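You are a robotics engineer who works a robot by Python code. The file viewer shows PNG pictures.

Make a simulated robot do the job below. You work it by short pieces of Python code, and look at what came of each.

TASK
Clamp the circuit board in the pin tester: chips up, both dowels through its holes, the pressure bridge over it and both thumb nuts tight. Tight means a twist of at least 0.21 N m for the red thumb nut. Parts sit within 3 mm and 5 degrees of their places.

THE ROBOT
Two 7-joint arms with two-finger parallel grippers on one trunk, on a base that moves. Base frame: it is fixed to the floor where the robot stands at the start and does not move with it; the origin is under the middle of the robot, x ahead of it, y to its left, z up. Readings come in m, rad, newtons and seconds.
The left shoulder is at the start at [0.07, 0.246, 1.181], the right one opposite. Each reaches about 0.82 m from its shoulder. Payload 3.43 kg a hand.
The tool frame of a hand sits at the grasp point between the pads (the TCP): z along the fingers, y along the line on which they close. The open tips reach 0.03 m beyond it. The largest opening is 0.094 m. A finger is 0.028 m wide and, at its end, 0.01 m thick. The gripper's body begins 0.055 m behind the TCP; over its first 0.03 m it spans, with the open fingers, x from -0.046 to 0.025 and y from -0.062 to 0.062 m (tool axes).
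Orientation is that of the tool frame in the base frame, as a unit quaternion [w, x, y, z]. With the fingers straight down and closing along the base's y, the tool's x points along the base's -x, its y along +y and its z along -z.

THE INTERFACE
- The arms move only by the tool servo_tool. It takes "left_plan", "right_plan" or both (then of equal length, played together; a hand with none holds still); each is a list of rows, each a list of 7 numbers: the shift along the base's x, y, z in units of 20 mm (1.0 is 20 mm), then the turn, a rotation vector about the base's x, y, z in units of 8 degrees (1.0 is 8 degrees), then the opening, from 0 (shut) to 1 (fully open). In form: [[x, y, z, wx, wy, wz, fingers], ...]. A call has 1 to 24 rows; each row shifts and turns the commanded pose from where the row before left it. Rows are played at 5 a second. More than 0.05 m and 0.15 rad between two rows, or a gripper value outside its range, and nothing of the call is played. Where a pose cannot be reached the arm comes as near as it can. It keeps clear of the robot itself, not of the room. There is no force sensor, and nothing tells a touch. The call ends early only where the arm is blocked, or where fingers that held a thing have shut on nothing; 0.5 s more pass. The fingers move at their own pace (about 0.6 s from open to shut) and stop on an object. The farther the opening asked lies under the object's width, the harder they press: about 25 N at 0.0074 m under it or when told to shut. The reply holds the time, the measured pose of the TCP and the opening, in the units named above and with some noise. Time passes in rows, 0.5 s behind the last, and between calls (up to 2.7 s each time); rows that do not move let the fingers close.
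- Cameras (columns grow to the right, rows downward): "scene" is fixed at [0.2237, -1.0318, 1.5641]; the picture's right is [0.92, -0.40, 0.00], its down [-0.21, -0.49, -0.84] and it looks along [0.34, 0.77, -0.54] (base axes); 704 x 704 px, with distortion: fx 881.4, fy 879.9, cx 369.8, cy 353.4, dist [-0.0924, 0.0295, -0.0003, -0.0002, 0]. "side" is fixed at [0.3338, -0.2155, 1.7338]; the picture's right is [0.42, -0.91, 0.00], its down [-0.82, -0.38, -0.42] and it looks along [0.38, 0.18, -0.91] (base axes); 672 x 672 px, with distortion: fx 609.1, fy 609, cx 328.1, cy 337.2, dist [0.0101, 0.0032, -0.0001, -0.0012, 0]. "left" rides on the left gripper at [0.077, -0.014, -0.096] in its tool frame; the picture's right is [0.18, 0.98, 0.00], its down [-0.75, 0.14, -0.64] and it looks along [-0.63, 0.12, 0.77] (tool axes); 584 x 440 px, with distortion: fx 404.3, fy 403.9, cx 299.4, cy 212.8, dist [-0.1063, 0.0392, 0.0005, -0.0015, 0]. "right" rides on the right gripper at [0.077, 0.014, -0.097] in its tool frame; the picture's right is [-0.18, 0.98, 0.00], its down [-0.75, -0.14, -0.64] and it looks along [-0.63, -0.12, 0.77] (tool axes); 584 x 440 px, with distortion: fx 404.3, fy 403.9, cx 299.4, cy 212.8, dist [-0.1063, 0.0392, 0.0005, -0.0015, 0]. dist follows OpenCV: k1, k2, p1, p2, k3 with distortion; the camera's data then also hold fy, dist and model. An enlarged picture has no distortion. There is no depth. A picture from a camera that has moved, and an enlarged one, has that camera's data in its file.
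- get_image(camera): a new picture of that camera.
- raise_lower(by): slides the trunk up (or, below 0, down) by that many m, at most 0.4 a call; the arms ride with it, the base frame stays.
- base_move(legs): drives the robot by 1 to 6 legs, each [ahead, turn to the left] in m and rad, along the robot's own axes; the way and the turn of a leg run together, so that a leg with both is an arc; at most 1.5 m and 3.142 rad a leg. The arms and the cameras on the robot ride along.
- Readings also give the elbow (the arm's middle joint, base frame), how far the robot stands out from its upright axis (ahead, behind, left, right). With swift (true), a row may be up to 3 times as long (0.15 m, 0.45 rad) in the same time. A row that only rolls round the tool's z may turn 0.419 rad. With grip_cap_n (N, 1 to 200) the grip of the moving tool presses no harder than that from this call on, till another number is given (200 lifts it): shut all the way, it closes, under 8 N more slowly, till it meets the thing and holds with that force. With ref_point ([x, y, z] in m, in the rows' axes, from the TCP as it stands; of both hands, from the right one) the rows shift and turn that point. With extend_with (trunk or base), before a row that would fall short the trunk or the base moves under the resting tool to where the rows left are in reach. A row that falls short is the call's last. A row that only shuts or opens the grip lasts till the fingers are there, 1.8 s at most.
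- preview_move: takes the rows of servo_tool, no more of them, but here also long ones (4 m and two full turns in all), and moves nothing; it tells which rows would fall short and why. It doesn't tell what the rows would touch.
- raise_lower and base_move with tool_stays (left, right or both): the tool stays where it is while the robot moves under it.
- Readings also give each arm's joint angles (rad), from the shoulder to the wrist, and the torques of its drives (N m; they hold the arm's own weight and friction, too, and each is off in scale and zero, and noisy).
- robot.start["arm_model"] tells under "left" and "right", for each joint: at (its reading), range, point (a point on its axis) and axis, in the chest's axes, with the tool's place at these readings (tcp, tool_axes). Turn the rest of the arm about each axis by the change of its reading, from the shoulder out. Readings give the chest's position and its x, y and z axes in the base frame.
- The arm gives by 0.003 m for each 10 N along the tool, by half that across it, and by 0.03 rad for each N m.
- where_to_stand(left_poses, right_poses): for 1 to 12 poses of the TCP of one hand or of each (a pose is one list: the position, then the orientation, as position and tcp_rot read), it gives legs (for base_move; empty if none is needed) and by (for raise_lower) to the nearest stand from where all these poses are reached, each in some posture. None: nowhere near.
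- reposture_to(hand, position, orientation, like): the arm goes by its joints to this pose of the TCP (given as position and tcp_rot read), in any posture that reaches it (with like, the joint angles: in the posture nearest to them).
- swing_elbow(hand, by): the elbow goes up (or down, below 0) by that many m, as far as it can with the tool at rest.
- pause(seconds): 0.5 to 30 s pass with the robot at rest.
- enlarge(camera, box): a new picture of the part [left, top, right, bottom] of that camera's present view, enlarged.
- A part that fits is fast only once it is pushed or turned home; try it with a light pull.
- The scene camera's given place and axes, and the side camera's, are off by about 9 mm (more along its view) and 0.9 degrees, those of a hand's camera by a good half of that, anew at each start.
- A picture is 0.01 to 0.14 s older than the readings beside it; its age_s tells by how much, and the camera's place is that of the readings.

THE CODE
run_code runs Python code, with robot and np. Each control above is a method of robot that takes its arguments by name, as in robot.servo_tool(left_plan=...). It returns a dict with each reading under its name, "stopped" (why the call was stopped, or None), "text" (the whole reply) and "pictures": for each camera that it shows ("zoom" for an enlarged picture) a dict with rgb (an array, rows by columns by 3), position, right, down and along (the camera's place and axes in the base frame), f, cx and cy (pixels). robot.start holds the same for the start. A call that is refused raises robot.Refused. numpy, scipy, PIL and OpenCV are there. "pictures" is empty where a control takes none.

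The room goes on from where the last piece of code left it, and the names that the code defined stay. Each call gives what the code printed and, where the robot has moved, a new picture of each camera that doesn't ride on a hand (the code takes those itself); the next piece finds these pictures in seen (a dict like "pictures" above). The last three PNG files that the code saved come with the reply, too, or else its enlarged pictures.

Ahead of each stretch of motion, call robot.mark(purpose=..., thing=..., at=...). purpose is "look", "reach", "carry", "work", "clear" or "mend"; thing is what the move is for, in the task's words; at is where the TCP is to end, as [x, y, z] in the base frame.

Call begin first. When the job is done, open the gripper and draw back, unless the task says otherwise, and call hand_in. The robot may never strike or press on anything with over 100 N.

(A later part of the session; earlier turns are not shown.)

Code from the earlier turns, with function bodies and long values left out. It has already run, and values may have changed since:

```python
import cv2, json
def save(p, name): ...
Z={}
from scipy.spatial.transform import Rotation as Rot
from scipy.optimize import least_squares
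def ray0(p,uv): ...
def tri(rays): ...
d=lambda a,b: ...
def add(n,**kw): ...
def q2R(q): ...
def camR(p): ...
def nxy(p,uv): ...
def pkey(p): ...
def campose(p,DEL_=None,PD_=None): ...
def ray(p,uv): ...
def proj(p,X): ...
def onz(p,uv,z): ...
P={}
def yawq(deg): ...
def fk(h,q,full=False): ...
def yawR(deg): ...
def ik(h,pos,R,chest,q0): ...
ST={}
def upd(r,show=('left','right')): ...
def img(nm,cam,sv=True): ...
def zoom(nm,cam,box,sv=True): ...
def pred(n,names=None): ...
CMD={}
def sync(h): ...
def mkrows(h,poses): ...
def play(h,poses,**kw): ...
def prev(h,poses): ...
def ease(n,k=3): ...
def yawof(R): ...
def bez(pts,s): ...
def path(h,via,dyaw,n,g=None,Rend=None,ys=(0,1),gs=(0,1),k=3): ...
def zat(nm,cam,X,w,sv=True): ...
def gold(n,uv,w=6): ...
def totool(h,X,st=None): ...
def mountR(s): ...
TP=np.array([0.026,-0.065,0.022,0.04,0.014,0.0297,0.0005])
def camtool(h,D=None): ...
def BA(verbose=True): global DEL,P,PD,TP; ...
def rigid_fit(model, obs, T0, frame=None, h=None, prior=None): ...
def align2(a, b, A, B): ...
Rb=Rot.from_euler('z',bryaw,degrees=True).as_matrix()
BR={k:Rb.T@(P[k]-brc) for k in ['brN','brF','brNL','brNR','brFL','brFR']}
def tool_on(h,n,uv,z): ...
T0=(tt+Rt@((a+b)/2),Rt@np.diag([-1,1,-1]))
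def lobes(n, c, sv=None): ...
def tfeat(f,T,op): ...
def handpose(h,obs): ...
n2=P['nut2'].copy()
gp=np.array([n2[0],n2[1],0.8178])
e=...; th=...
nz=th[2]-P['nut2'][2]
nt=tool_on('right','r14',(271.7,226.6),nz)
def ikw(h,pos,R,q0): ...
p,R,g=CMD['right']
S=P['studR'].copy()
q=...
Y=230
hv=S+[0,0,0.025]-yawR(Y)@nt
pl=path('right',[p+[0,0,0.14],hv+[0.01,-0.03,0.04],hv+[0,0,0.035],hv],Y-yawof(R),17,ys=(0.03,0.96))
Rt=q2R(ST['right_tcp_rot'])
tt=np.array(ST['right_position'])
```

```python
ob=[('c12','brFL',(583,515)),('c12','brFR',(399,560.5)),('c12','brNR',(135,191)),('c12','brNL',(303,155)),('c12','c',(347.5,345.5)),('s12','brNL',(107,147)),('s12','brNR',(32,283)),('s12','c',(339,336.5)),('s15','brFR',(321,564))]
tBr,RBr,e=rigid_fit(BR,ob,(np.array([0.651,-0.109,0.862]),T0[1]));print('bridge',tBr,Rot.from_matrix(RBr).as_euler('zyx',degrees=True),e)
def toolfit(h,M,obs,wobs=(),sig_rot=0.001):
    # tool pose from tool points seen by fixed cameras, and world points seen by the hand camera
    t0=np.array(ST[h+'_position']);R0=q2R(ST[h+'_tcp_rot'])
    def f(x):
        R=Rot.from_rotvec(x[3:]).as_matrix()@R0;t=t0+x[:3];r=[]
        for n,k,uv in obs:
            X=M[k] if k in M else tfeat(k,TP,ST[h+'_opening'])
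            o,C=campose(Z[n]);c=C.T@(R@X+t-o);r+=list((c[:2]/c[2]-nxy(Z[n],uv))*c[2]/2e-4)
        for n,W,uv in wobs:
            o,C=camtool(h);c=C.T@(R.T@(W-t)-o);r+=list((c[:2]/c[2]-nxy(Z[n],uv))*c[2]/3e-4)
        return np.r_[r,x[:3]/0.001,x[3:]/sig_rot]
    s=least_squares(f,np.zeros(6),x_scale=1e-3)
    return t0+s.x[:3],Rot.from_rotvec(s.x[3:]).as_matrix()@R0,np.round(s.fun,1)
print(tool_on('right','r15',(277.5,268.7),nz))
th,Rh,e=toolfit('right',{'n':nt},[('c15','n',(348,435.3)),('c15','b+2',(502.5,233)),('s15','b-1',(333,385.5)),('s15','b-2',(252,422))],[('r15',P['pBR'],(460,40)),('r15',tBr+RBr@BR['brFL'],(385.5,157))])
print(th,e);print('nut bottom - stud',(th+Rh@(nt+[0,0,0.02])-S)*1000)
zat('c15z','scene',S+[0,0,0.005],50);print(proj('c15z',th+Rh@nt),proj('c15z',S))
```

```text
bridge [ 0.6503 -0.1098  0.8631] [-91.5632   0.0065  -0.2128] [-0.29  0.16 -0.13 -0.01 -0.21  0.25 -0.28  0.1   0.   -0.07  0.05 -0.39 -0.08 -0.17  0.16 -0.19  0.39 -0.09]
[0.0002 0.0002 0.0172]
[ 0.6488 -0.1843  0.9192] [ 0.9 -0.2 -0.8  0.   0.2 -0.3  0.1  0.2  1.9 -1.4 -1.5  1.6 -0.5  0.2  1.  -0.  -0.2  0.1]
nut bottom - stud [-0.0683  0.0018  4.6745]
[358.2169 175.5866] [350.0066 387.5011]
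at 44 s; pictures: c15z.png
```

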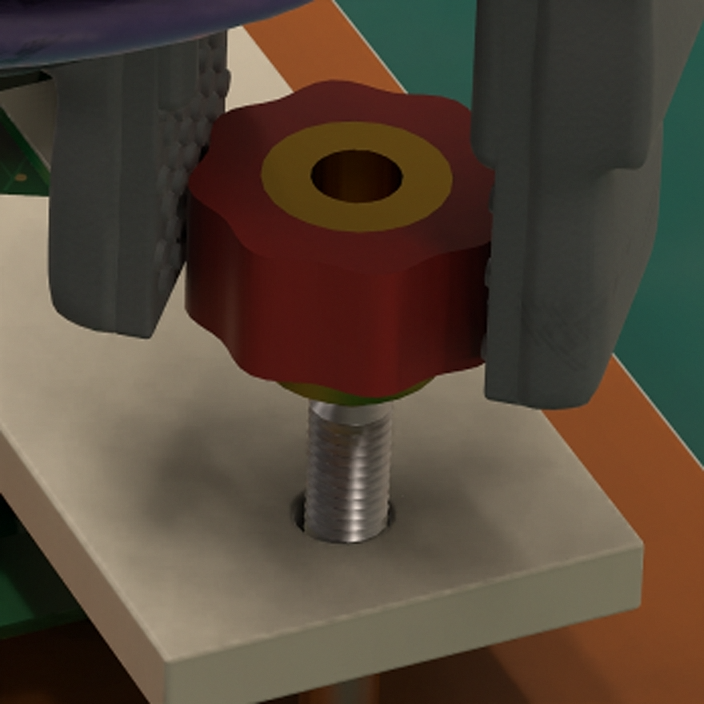

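```python
def nutfind(n,X,dbg=False):
    # centre of the brass ring near the projection of X
    a=Z[n]['rgb'].astype(float);u,v=proj(n,X);o,C=campose(Z[n]);rad=0.009*Z[n]['f']/((X-o)@C[:,2])
    b=cv2.GaussianBlur(a,(0,0),1.0)
    m=((b[...,1]>0.52*b[...,0])&(b[...,1]<0.92*b[...,0])&(b[...,2]<0.62*b[...,1])).astype(np.uint8)
    yy,xx=np.mgrid[:m.shape[0],:m.shape[1]];m&=(np.hypot(xx-u,yy-v)<rad*1.6)
    cs,_=cv2.findContours(m,cv2.RETR_EXTERNAL,cv2.CHAIN_APPROX_NONE);c=max(cs,key=cv2.contourArea)
    (x,y),(w,hh),ang=cv2.fitEllipse(c);return (x+0.5,y+0.5),(round(w/2/rad,3),round(hh/2/rad,3))
def axis_z(n,uv,S):
    o,d=ray(n,uv);t=((S-o)[:2]@d[:2])/(d[:2]@d[:2]);X=o+t*d;return X[2],np.round((X-S)[:2]*1000,2)
def nutz(tag,S,zguess,sv=True):
    X=np.array([S[0],S[1],zguess]);zat('c'+tag,'scene',S+[0,0,0.0],60,sv);zoom('r'+tag,'right',[190,70,430,251],sv)
    try:
        uv,sz=nutfind('c'+tag,X);z,l=axis_z('c'+tag,uv,S);print(' scene: nut top',round(z,4),'lat',l,sz,np.round(uv,1),'gap to bridge mm',round((z-0.02-0.8628)*1000,2))
    except Exception as ex: print('scene',ex)
    try:
        uv,sz=nutfind('r'+tag,X);print(' hand: uv',np.round(uv,1),sz,'in tool',tool_on('right','r'+tag,uv,0.0172)*1000)
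    except Exception as ex: print('hand',ex)
nutz('15b',S,0.902,False)
CMD['right'][0]=th.copy();p,R,g=CMD['right']
pl=[(p+[0,0,-z],R,g) for z in [0.0015,0.004,0.006,0.0075,0.0085]]
play('right',pl)
nutz('16',S,0.895)
```

```text
scene: nut top 0.9018 lat [-0.12  0.06] (np.float64(0.574), np.float64(1.002)) [355.5 170.2] gap to bridge mm 18.99
 hand: uv [271.4 225.7] (np.float64(0.826), np.float64(0.984)) in tool [ 0.4563  0.1774 17.2   ]
t 45.9 right [0.6501, -0.1846, 0.9097] yaw,ty,tx [-129.84    0.1     0.21] open 0.0308 q [1.649, 0.684, 1.246, 1.888, -1.145, -1.534, -2.487] tau [14.0, -0.45, 8.87, 0.07, 0.05, 0.07, -0.06]
  meas-cmd mm [ 1.3 -0.3 -1. ] deg [0.21 0.1  0.16] chest [0.2105, -0.0112, 1.1846]
 scene: nut top 0.8939 lat [-0.35  0.18] (np.float64(0.579), np.float64(1.002)) [351.  227.3] gap to bridge mm 11.08
 hand: uv [271.5 225.6] (np.float64(0.814), np.float64(0.97)) in tool [ 0.4665  0.1834 17.2   ]
at 46 s; pictures: scene, side, c16.png, r16.png
```

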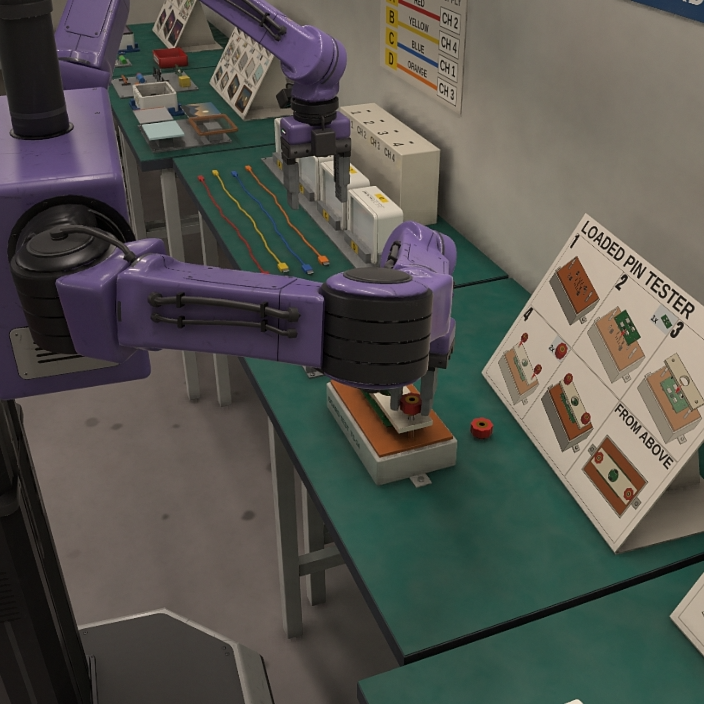

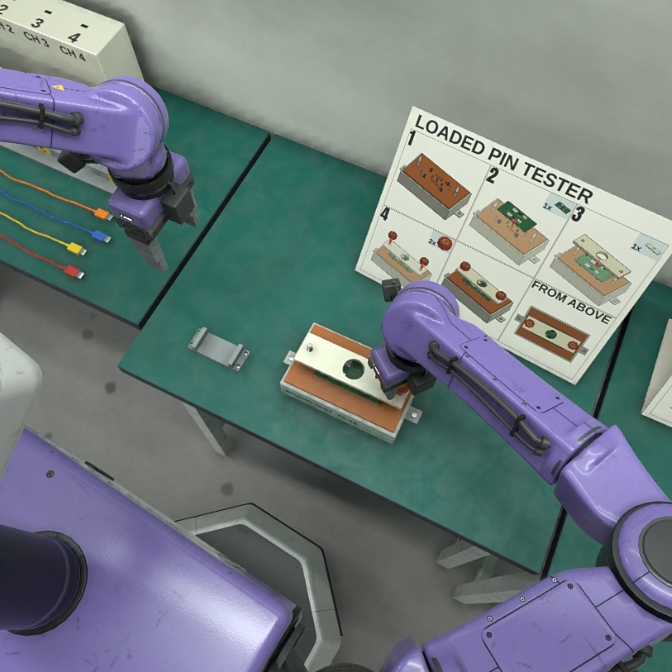

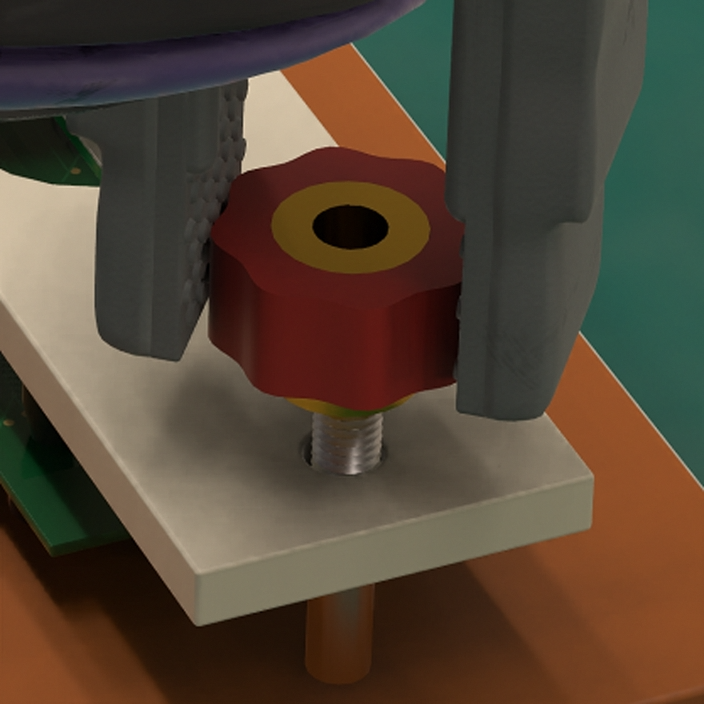

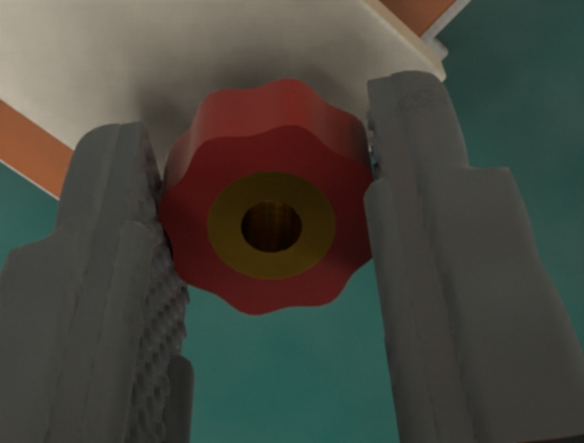

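```python
p,R,g=CMD['right']
pl=[(p+[0,0,-z],R,g) for z in [0.0015,0.003,0.004]]
play('right',pl)
nutz('17',S,0.891)
```

```text
t 46.9 right [0.649, -0.1841, 0.9071] yaw,ty,tx [-129.84    0.1     0.21] open 0.0308 q [1.642, 0.681, 1.243, 1.883, -1.155, -1.525, -2.492] tau [13.96, -0.61, 8.64, -0.17, -0.06, 0.09, -0.05]
  meas-cmd mm [0.2 0.2 0.4] deg [0.21 0.1  0.16] chest [0.2105, -0.0113, 1.1846]
 scene: nut top 0.8899 lat [ 0.07 -0.04] (np.float64(0.573), np.float64(1.002)) [354.1 255.8] gap to bridge mm 7.14
 hand: uv [271.3 225.4] (np.float64(0.825), np.float64(0.977)) in tool [ 0.5056  0.1673 17.2   ]
at 47 s; pictures: scene, side, c17.png, r17.png
```

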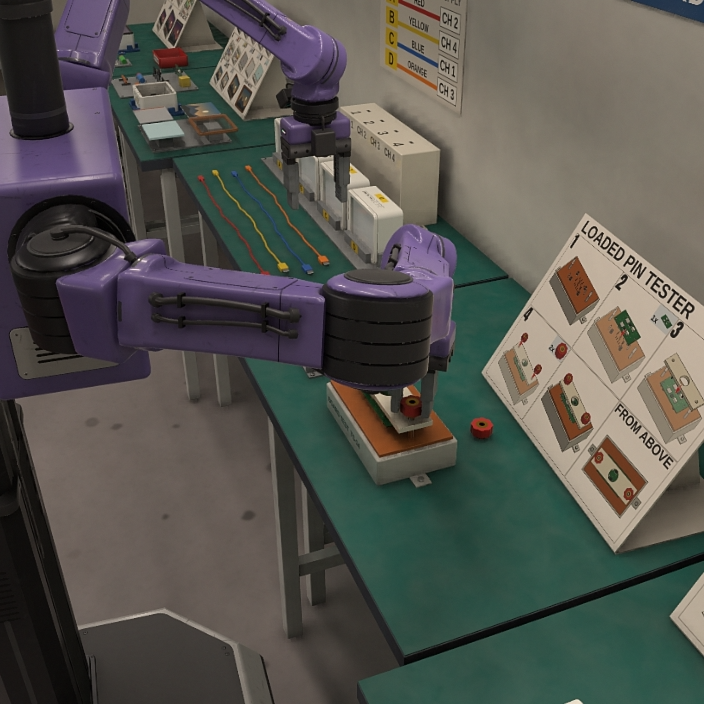

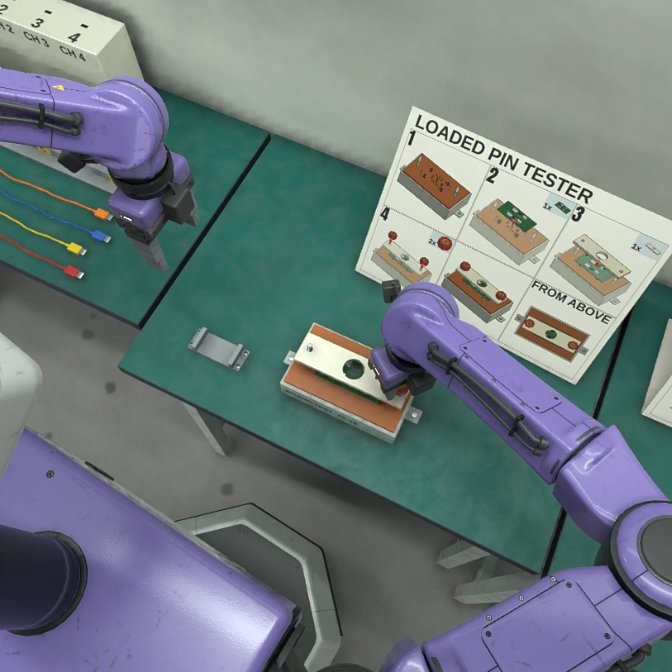

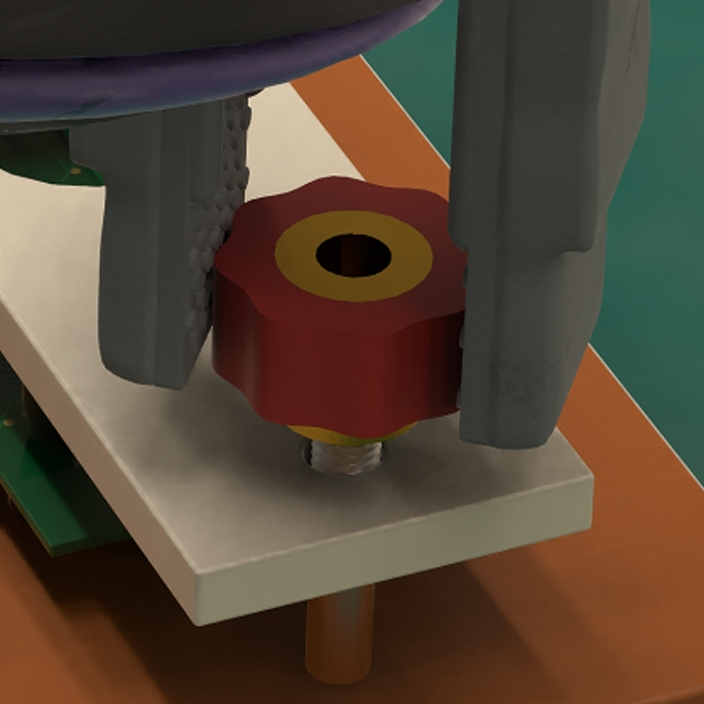

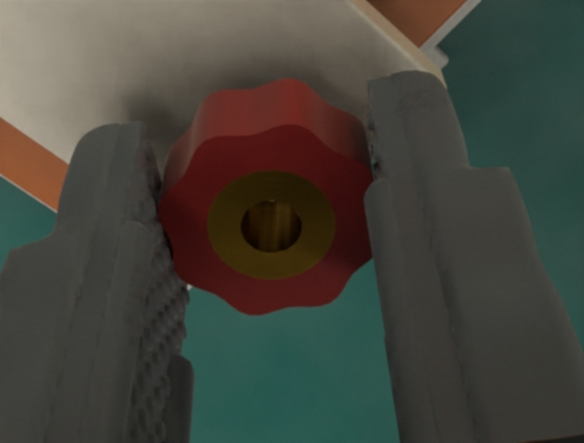

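```python
p,R,g=CMD['right']
pl=[(p+[0,0,-z],R,g) for z in [0.002,0.004,0.0053]]
play('right',pl)
nutz('18',S,0.887)
```

```text
t 47.8 right [0.6493, -0.1842, 0.9051] yaw,ty,tx [-129.84    0.1     0.21] open 0.0308 q [1.641, 0.679, 1.239, 1.878, -1.159, -1.52, -2.496] tau [11.06, -0.68, 5.61, -0.16, -0.08, 0.39, -0.05]
  meas-cmd mm [0.5 0.1 3.7] deg [0.21 0.1  0.16] chest [0.2084, -0.0122, 1.1838]
 scene: nut top 0.8879 lat [ 0.09 -0.05] (np.float64(0.582), np.float64(1.003)) [353.7 270.5] gap to bridge mm 5.09
 hand: uv [271.6 225.5] (np.float64(0.826), np.float64(0.982)) in tool [ 0.4766  0.199  17.2   ]
at 48 s; pictures: scene, side, c18.png, r18.png
```

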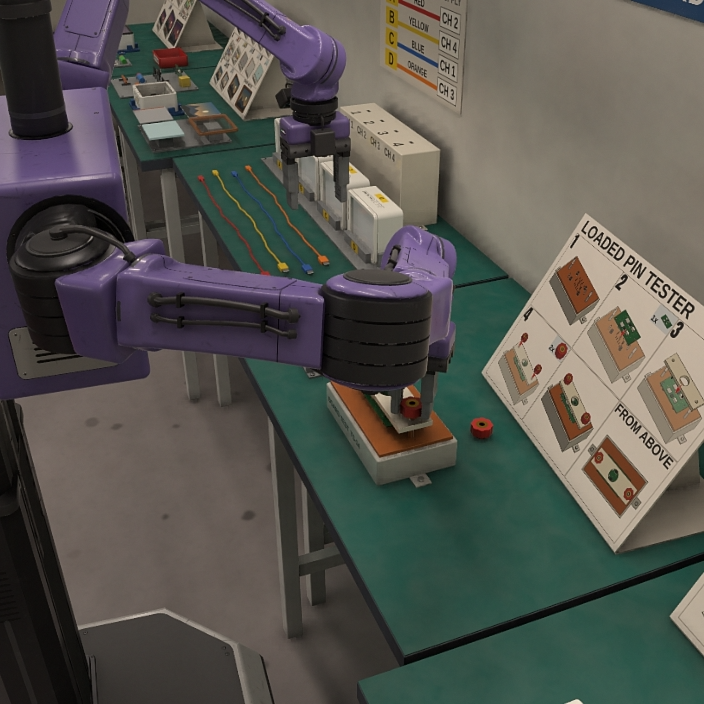

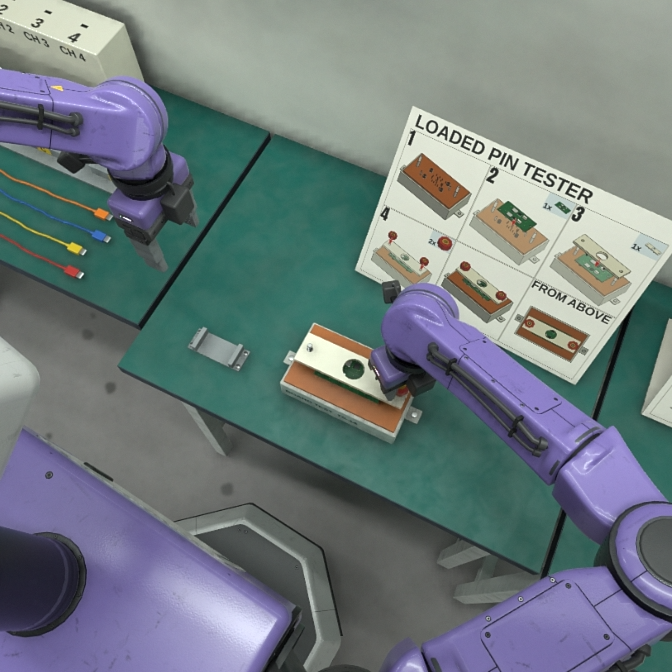

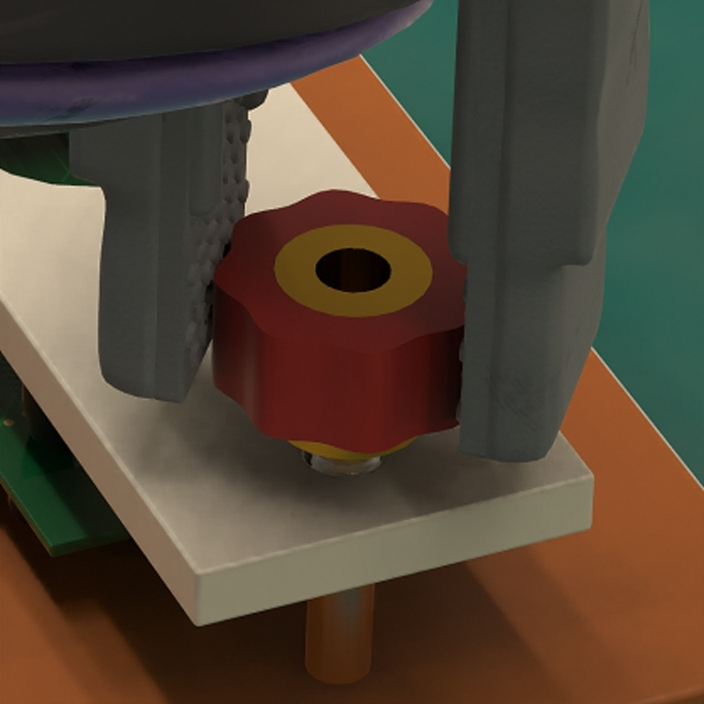

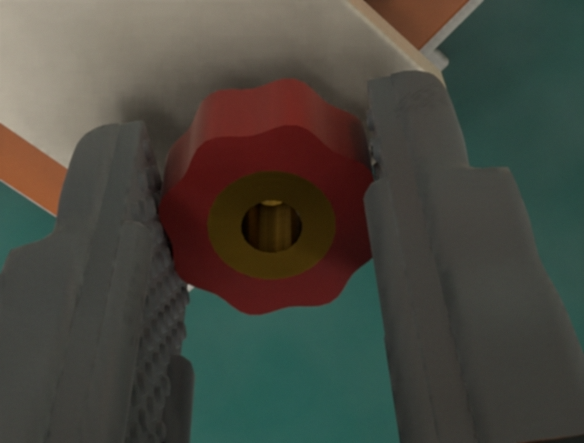

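```python
Rz=lambda a:Rot.from_euler('z',a,degrees=True).as_matrix()
def roll(p,R,g,deg,step=23.5,k=2):
    n=1
    while np.diff(np.r_[0,ease(n,k)]).max()*abs(deg)>step:n+=1
    return [(p,Rz(deg*s)@R,g) for s in ease(n,k)]
p,R,g=CMD['right']
robot.mark(purpose='work',thing='thumb nut',at=[float(S[0]),float(S[1]),0.9])
pl=roll(p,R,g,-300)
prev('right',pl)
play('right',pl)
nutz('19',S,0.887)
```

```text
15 rows max step 0.0 0.3878509448876289
every row is in reach
t 51.3 right [0.6492, -0.1841, 0.9043] yaw,ty,tx [-69.38   0.04  -0.25] open 0.0308 q [2.258, 0.187, 0.501, 1.881, -0.665, -0.784, 2.248] tau [11.93, 0.3, 4.03, -2.36, 0.41, 0.26, 0.06]
  meas-cmd mm [0.4 0.2 2.9] deg [-0.25  0.04  0.62] chest [0.2103, -0.0129, 1.182]
 scene: nut top 0.8867 lat [ 3.4  -1.77] (np.float64(0.51), np.float64(0.578)) [386.2 280.5] gap to bridge mm 3.9
 hand: uv [271.6 225.7] (np.float64(0.854), np.float64(1.012)) in tool [ 0.4441  0.2027 17.2   ]
at 51 s; pictures: scene, side, c19.png, r19.png
```

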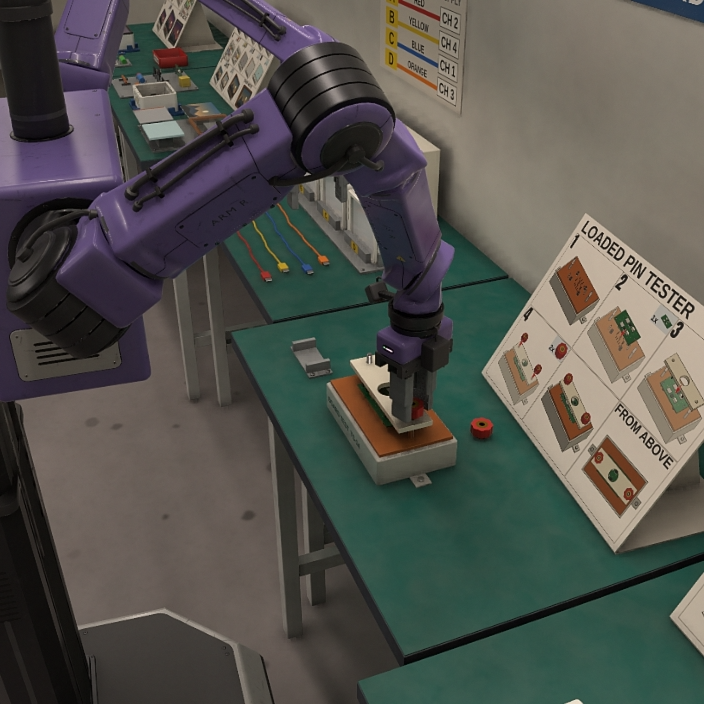

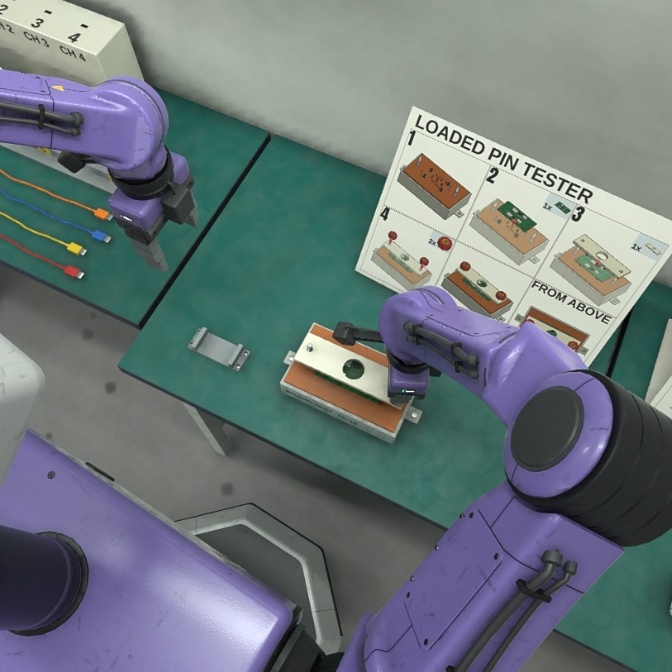

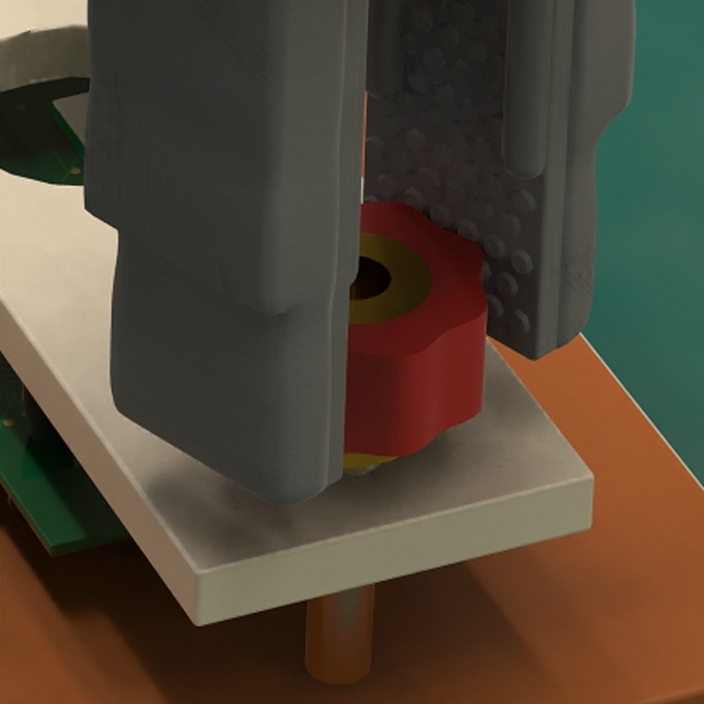

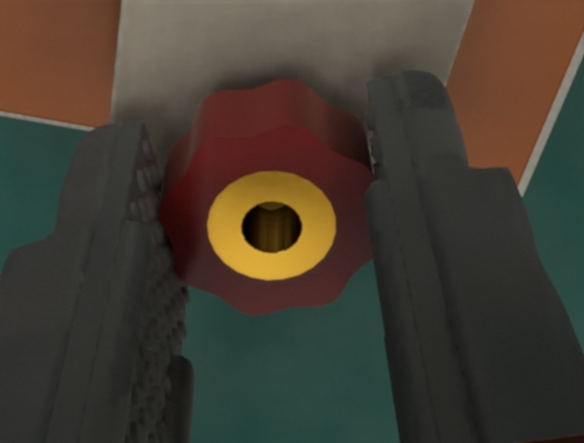

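```python
def ringz(n,S,z0):
    # height of the nut's top on the stud's axis: best match of the brass ring's visible outer edge
    a=cv2.GaussianBlur(Z[n]['rgb'].astype(np.float32),(0,0),0.8);o,C=campose(Z[n]);th=np.radians(np.arange(0,360,3));best=[]
    def smp(r,z,dl):
        X=np.stack([S[0]+dl*0.89+r*np.cos(th),S[1]-dl*0.45+r*np.sin(th),np.full_like(th,z)],1);q=(X-o)@C
        return cv2.remap(a,(Z[n]['f']*q[:,0]/q[:,2]+Z[n]['cx']-0.5).astype(np.float32)[None],(Z[n]['f']*q[:,1]/q[:,2]+Z[n]['cy']-0.5).astype(np.float32)[None],cv2.INTER_LINEAR)[0]
    for z in z0+np.arange(-0.003,0.003,0.00004):
        for dl in np.arange(-0.0006,0.00061,0.0001):
            i=smp(0.0088,z,dl);e=smp(0.0092,z,dl);ri=i[:,1]/(i[:,0]+1);re=e[:,1]/(e[:,0]+1)
            ok=(i[:,2]<0.5*i[:,0])&(e[:,2]<0.5*e[:,0]);best.append((((ri-re)*ok).sum(),z,dl,ok.mean()))
    return max(best)
def shift(a,b,box):
    l,t,r,bt=box;A=cv2.cvtColor(Z[a]['rgb'],cv2.COLOR_RGB2GRAY).astype(np.float32)[t:bt,l:r];B=cv2.cvtColor(Z[b]['rgb'],cv2.COLOR_RGB2GRAY).astype(np.float32)[t:bt,l:r]
    try:
        cc,W=cv2.findTransformECC(A,B,np.eye(2,3,dtype=np.float32),cv2.MOTION_TRANSLATION,(3,100,1e-5),None,5);return np.round(W[:,2],2),round(cc,3)
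    except Exception: return None
for n,z in [('c16',0.894),('c17',0.89),('c18',0.888),('c19',0.887)]:print(n,ringz(n,S,z),shift('c16',n,(165,545,245,645)))
def regrip(back,**kw):
    p,R,g=CMD['right'];pl=[(p,R,0.45)]+roll(p,R,0.45,back);pl+=[(p,pl[-1][1],0.22)];return play('right',pl,**kw)
def turn(deg,step=23.5,**kw):
    p,R,g=CMD['right'];return play('right',roll(p,R,g,-deg,step),**kw)
def look(tag,S,z,ref='c16',box=(165,545,245,645),sv=True):
    zat('c'+tag,'scene',S,60,sv);zoom('r'+tag,'right',[190,70,430,251],sv)
    s=ringz('c'+tag,S,z);print('  nut top',round(s[1],5),'score',round(s[0],1),'lat',round(s[2],4),'bridge shift px',shift(ref,'c'+tag,box))
    return s[1]
r=regrip(270);look('20',S,0.887,sv=False)
assert r['stopped'] is None and 0.029<ST['right_opening']<0.033
turn(292.5);look('21',S,0.886)
```

```text
c16 (np.float32(28.661564), np.float64(0.89388), np.float64(-0.00039999999999999986), np.float64(1.0)) (array([-0.,  0.], dtype=float32), 1.0)
c17 (np.float32(27.830315), np.float64(0.88996), np.float64(3.2526065174565133e-19), np.float64(1.0)) (array([-0.04,  0.08], dtype=float32), 0.999)
c18 (np.float32(28.45082), np.float64(0.88792), np.float64(0.00010000000000000037), np.float64(1.0)) (array([-0.05,  0.11], dtype=float32), 0.997)
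c19 (np.float32(16.529385), np.float64(0.88688), np.float64(-9.999999999999972e-05), np.float64(0.49166666666666664)) (array([-0.48,  1.32], dtype=float32), 0.904)
t 55.5 right [0.6488, -0.1841, 0.9001] yaw,ty,tx [-159.96    0.11   -0.02] open 0.0308 q [1.693, 0.66, 1.176, 1.88, -1.148, -1.471, -1.986] tau [13.92, -0.01, 8.22, -0.4, 0.07, 0.04, -0.02]
  meas-cmd mm [-0.   0.2 -1.3] deg [-0.02  0.11  0.04] chest [0.2105, -0.0127, 1.1821]
  nut top 0.88688 score 19.4 lat 0.0001 bridge shift px (array([-0.3 ,  0.07], dtype=float32), 0.994)
t 58.9 right [0.6493, -0.1838, 0.9004] yaw,ty,tx [-92.43  -0.     0.16] open 0.0308 q [2.288, 0.12, 0.449, 1.885, -0.572, -0.717, 2.56] tau [15.4, 1.56, 4.38, -4.15, 0.35, 0.04, 0.11]
  meas-cmd mm [ 0.5  0.5 -1. ] deg [ 0.16 -0.    0.07] chest [0.2109, -0.0129, 1.1797]
  nut top 0.88588 score 23.9 lat 0.0001 bridge shift px (array([-0.04,  1.17], dtype=float32), 0.928)
at 59 s; pictures: scene, side, c21.png, r21.png
```

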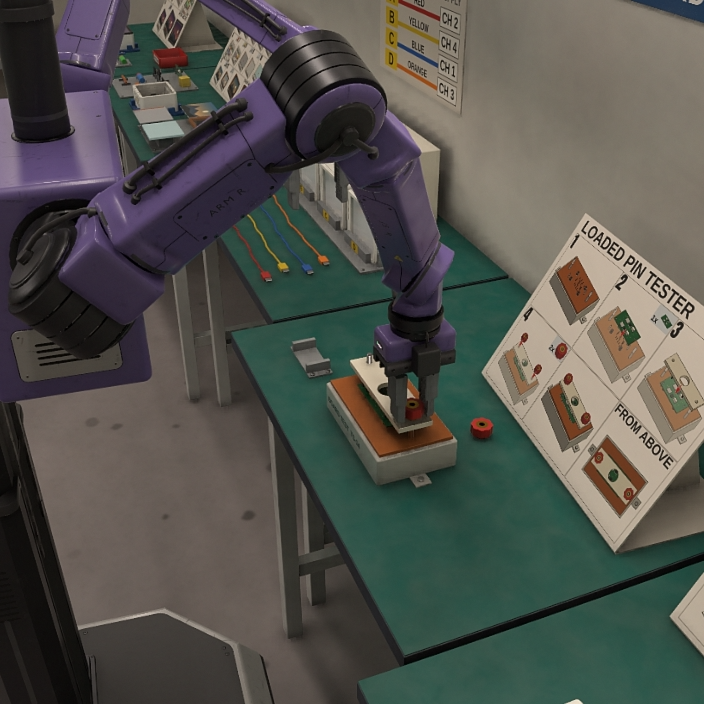

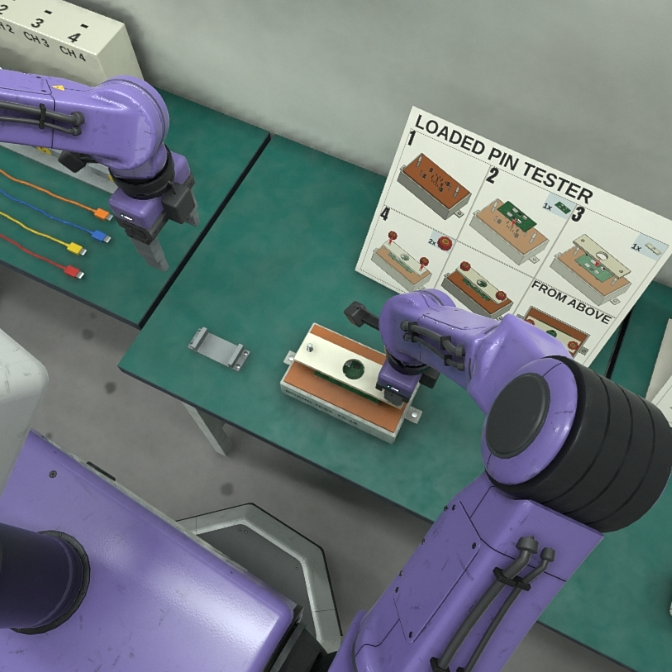

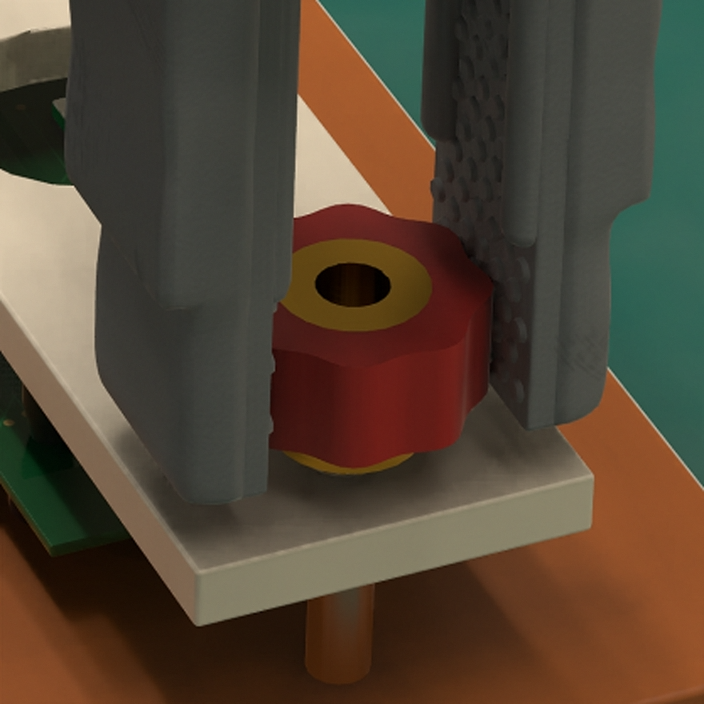

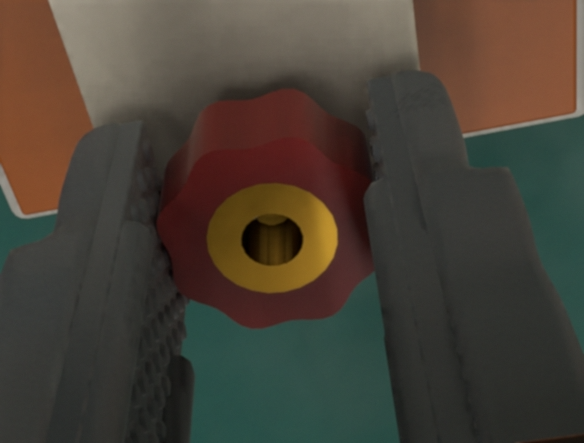

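```python
def edgepts(n,Xs,Ns,half=5,mode='gray'):
    # subpixel edge points near the projected model points, searched along the projected normals
    a=Z[n]['rgb'].astype(np.float32);a=a[...,2] if mode=='blue' else a.mean(2);a=cv2.GaussianBlur(a,(0,0),0.7);out=[]
    for X,T in zip(Xs,Ns):
        u=proj(n,X);t=proj(n,X+T*1e-4)-u;t/=np.linalg.norm(t);nn=np.array([-t[1],t[0]])
        if not(8<u[0]<a.shape[1]-8 and 8<u[1]<a.shape[0]-8): out.append(None);continue
        s=np.arange(-half,half+0.01,0.25);Q=(u[None]+s[:,None]*nn-0.5).astype(np.float32)
        v=cv2.remap(a,Q[None,:,0],Q[None,:,1],cv2.INTER_CUBIC)[0];gr=np.abs(np.gradient(v));i=gr.argmax()
        if gr[i]<1.2 or i<4 or i>len(s)-5: out.append(None);continue
        w=gr[i-4:i+5];out.append((u+nn*(w@s[i-4:i+5])/w.sum(),nn))
    return out
def bridge_model(L=0.0898,W=0.0249,r=0.0173):
    X=[];T=[]
    for s in(-1,1):
        for x in np.linspace(-0.95,0.95,40):X.append([x*L,s*W,0]);T.append([1,0,0])
        for y in np.linspace(-0.85,0.85,20):X.append([s*L,y*W,0]);T.append([0,1,0])
    for a in np.radians(np.arange(0,360,6)):X.append([r*np.cos(a),r*np.sin(a),0]);T.append([-np.sin(a),np.cos(a),0])
    return np.array(X),np.array(T,float)
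def bridgefit(pics,t,R):
    dims=np.array([0.0898,0.0249,0.0173])
    for it in range(3):
        X,T=bridge_model(*dims);E={n:edgepts(n,X@R.T+t,T@R.T,5 if it==0 else 3) for n in pics}
        def f(x):
            R2=Rot.from_rotvec(x[3:6]).as_matrix()@R;Xw=bridge_model(*x[6:])[0]@R2.T+t+x[:3];r=[]
            for n in pics:
                o,C=campose(Z[n]);q=(Xw-o)@C;uv=Z[n]['f']*q[:,:2]/q[:,2:]+[Z[n]['cx'],Z[n]['cy']]
                r+=[(uv[i]-e[0])@e[1] for i,e in enumerate(E[n]) if e is not None]
            return np.array(r)
        s=least_squares(f,np.r_[np.zeros(6),dims],x_scale=1e-3,loss='soft_l1',f_scale=0.3);t=t+s.x[:3];R=Rot.from_rotvec(s.x[3:6]).as_matrix()@R;dims=s.x[6:]
    print('bridge',np.round(t,5),'yaw',round(np.degrees(np.arctan2(R[1,0],R[0,0])),2),'z at holes',[round((t+R@[x,0,0])[2],5) for x in(-0.075,0.075)],'roll',round(np.degrees(R[2,1]),2),dims,'med res',np.median(np.abs(s.fun)).round(2))
    return t,R
bridgefit(['s_bridge','c_bridge'],(P['brN']+P['brF'])/2,Rb)
tBr,RBr=bridgefit(['s12','c12'],tBr,RBr)
for n,zt in [('c16',0.89388),('c17',0.88996),('c18',0.88792),('c21',0.88588)]:
    an=np.radians(np.arange(243-35,243+36,5));X=np.stack([S[0]+0.009*np.cos(an),S[1]+0.009*np.sin(an),np.full_like(an,zt-0.02)],1);T=np.stack([-np.sin(an),np.cos(an),0*an],1)
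    E=edgepts(n,X,T,6,'blue');dz=[((e[0]-proj(n,x))@e[1])/((proj(n,x+[0,0,0.001])-proj(n,x))@e[1]) for e,x in zip(E,X) if e is not None];print(n,'nut height',20-np.median(dz),np.round(dz,1))
```

```text
bridge [0.8324 0.0843 0.8009] yaw 5.29 z at holes [np.float64(0.80102), np.float64(0.80082)] roll 0.07 [0.0899 0.0249 0.0169] med res 0.13
bridge [ 0.6502 -0.1097  0.8629] yaw -91.7 z at holes [np.float64(0.86227), np.float64(0.86364)] roll 0.24 [0.091  0.0248 0.0169] med res 0.24
c16 nut height 20.142799927137485 [ 0.  -0.4 -0.  -0.1 -0.1 -0.4 -0.6 -0.6 -0.5 -0.4 -0.3  0.1  0.2  0.2  0.3]
c17 nut height 20.090735400719378 [-0.3 -0.1  0.1 -0.  -0.3 -0.2 -0.5 -0.4 -0.4 -0.1 -0.1 -0.1 -0.1 -0.1]
c18 nut height 20.045658022790978 [-0.  -0.4  0.2 -0.  -0.4 -0.6 -0.5 -0.   0.1]
c21 nut height 19.766238691011328 [0.3 0.2 0.3 0.1 0.2 0.2 0.2 0.2]
at 59 s; pictures: none, as the robot has not moved
```

```python
z=0.8859
for i in (22,23):
    r=regrip(315);assert r['stopped'] is None and 0.029<ST['right_opening']<0.033
    r=turn(315);z=look(str(i),S,z-0.001,sv=(i==23));assert r['stopped'] is None
zat('c23w','scene',[0.651,-0.109,0.86],130);
```

```text
t 63.5 right [0.6499, -0.184, 0.901] yaw,ty,tx [-137.29    0.11   -0.04] open 0.0308 q [1.676, 0.67, 1.211, 1.883, -1.141, -1.508, -2.368] tau [14.28, -0.33, 8.31, -0.28, 0.01, 0.03, 0.06]
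  meas-cmd mm [ 1.1  0.3 -0.4] deg [-0.04  0.11  0.21] chest [0.2097, -0.0121, 1.1761]
t 67.6 right [0.6491, -0.1857, 0.8992] yaw,ty,tx [-92.51  -0.09   0.24] open 0.0307 q [2.318, 0.079, 0.417, 1.887, -0.483, -0.689, 2.485] tau [15.79, 2.23, 3.4, -5.03, 0.01, 0.02, -0.03]
  meas-cmd mm [ 0.3 -1.4 -2.2] deg [ 0.24 -0.09 -0.01] chest [0.2099, -0.0122, 1.1759]
  nut top 0.88478 score 24.3 lat 0.0001 bridge shift px (array([0.03, 1.14], dtype=float32), 0.935)
t 72.9 right [0.6496, -0.1843, 0.9018] yaw,ty,tx [-137.29    0.11   -0.04] open 0.0308 q [1.665, 0.674, 1.225, 1.881, -1.141, -1.518, -2.365] tau [13.02, -0.56, 7.93, -0.6, -0.04, 0.13, -0.01]
  meas-cmd mm [ 0.8 -0.   0.4] deg [-0.04  0.11  0.21] chest [0.2106, -0.0125, 1.1776]
t 76.6 right [0.6499, -0.184, 0.9011] yaw,ty,tx [-92.43   0.    -0.  ] open 0.0308 q [2.311, 0.096, 0.431, 1.887, -0.517, -0.705, 2.515] tau [13.14, 0.92, 3.42, -2.94, 0.26, 0.09, 0.12]
  meas-cmd mm [ 1.1  0.3 -0.3] deg [-0.    0.    0.07] chest [0.211, -0.0126, 1.1775]
  nut top 0.88366 score 25.2 lat 0.0001 bridge shift px (array([0.01, 0.99], dtype=float32), 0.94)
at 77 s; pictures: scene, side, c23.png, r23.png, c23w.png
```

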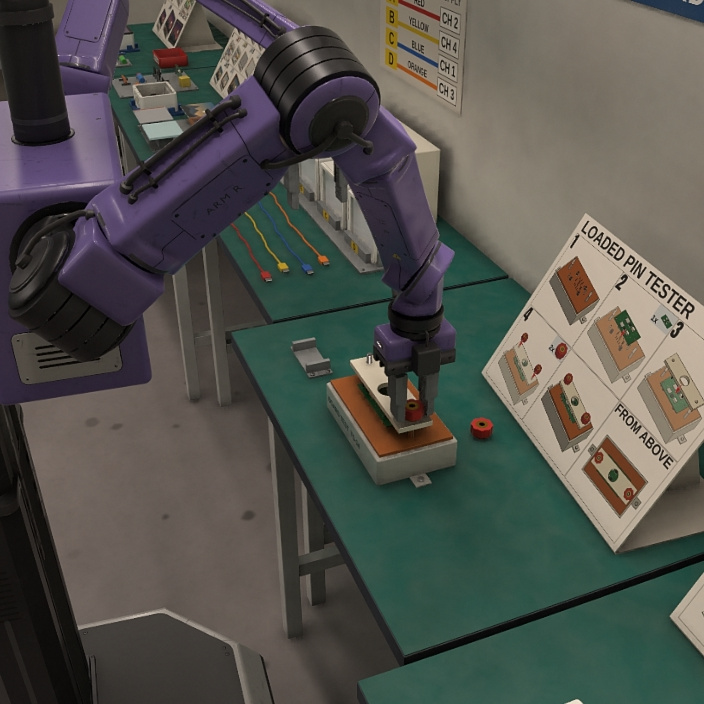

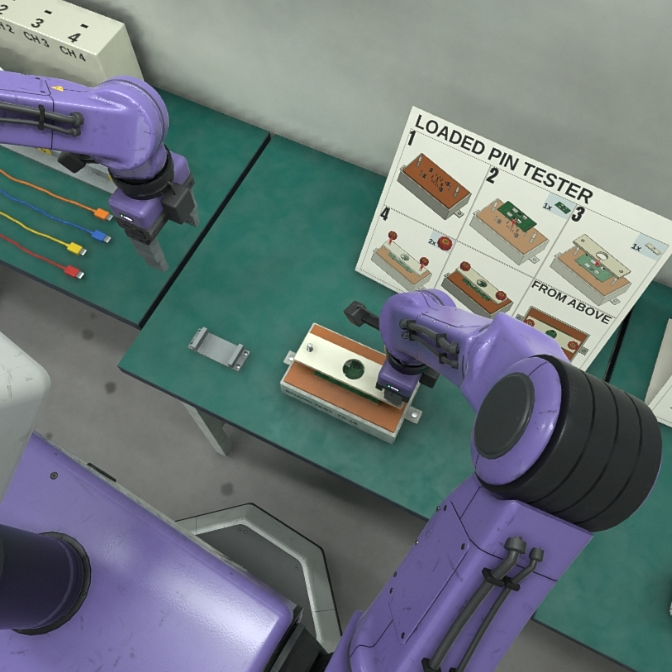

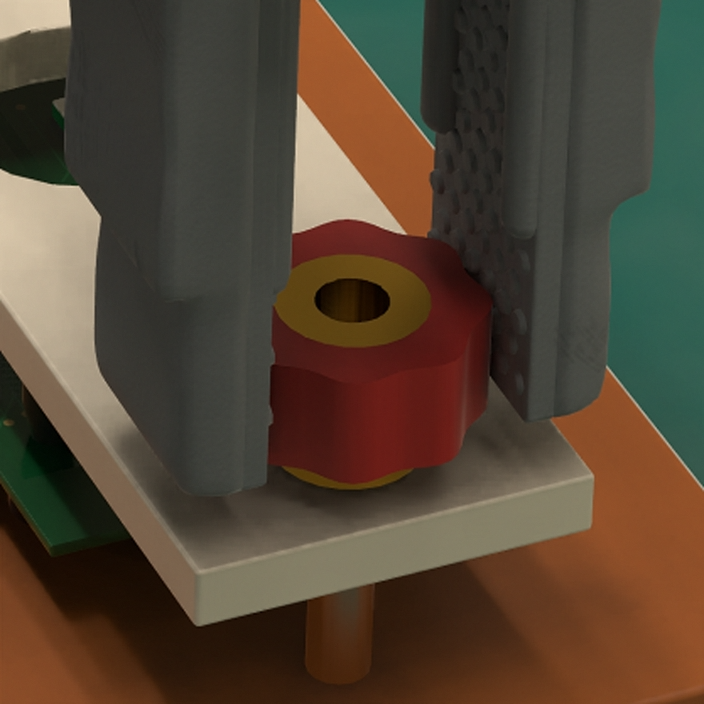

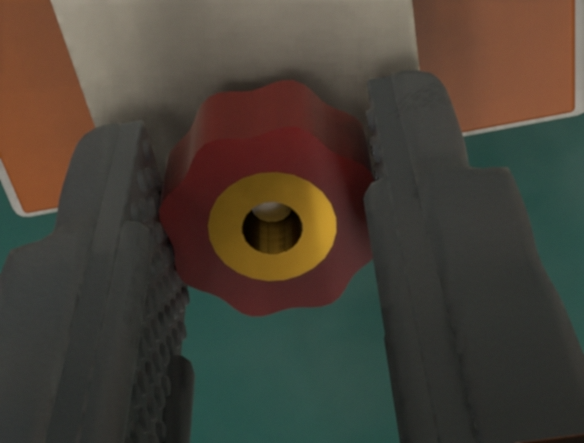

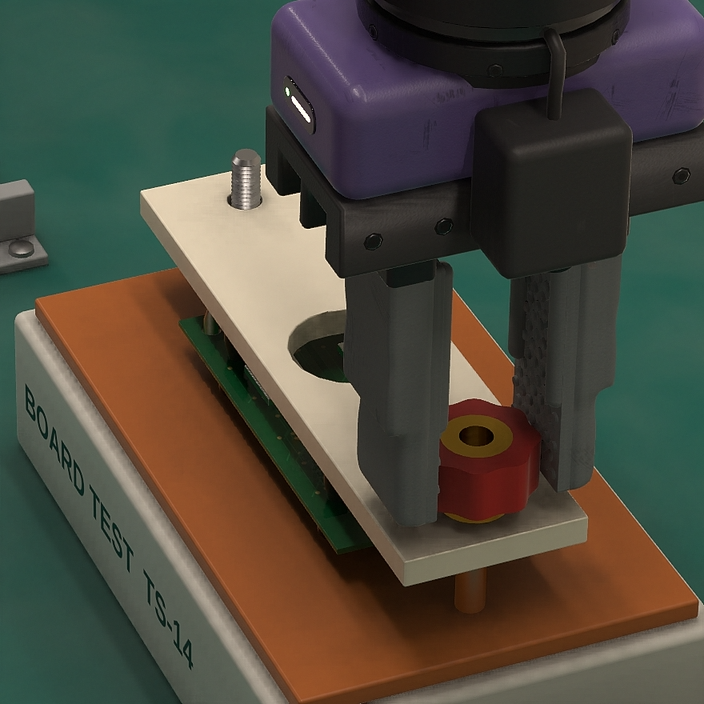

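```python
r=regrip(315,grip_cap_n=12);assert r['stopped'] is None and 0.029<ST['right_opening']<0.033
r=turn(215);z=look('24',S,0.883,ref='c23')
```

```text
t 81.5 right [0.6498, -0.1841, 0.901] yaw,ty,tx [-137.44    0.15    0.07] open 0.0307 q [1.66, 0.675, 1.229, 1.885, -1.148, -1.522, -2.358] tau [13.59, -0.25, 8.23, 0.9, 0.39, 0.2, 0.0]
  meas-cmd mm [ 1.   0.2 -0.4] deg [0.07 0.15 0.06] chest [0.2106, -0.0131, 1.1764]
t 84.4 right [0.6491, -0.1841, 0.8995] yaw,ty,tx [ 7.68  0.   -0.  ] open 0.0307 q [2.093, 0.424, 0.724, 1.885, -0.932, -1.04, 1.15] tau [14.96, 1.23, 6.15, -3.06, -0.04, -0.35, 0.08]
  meas-cmd mm [ 0.3  0.2 -1.9] deg [-0.   -0.    0.18] chest [0.2107, -0.0126, 1.1761]
  nut top 0.88296 score 16.5 lat 0.0002 bridge shift px (array([0.17, 0.36], dtype=float32), 0.934)
at 84 s; pictures: scene, side, c24.png, r24.png
```

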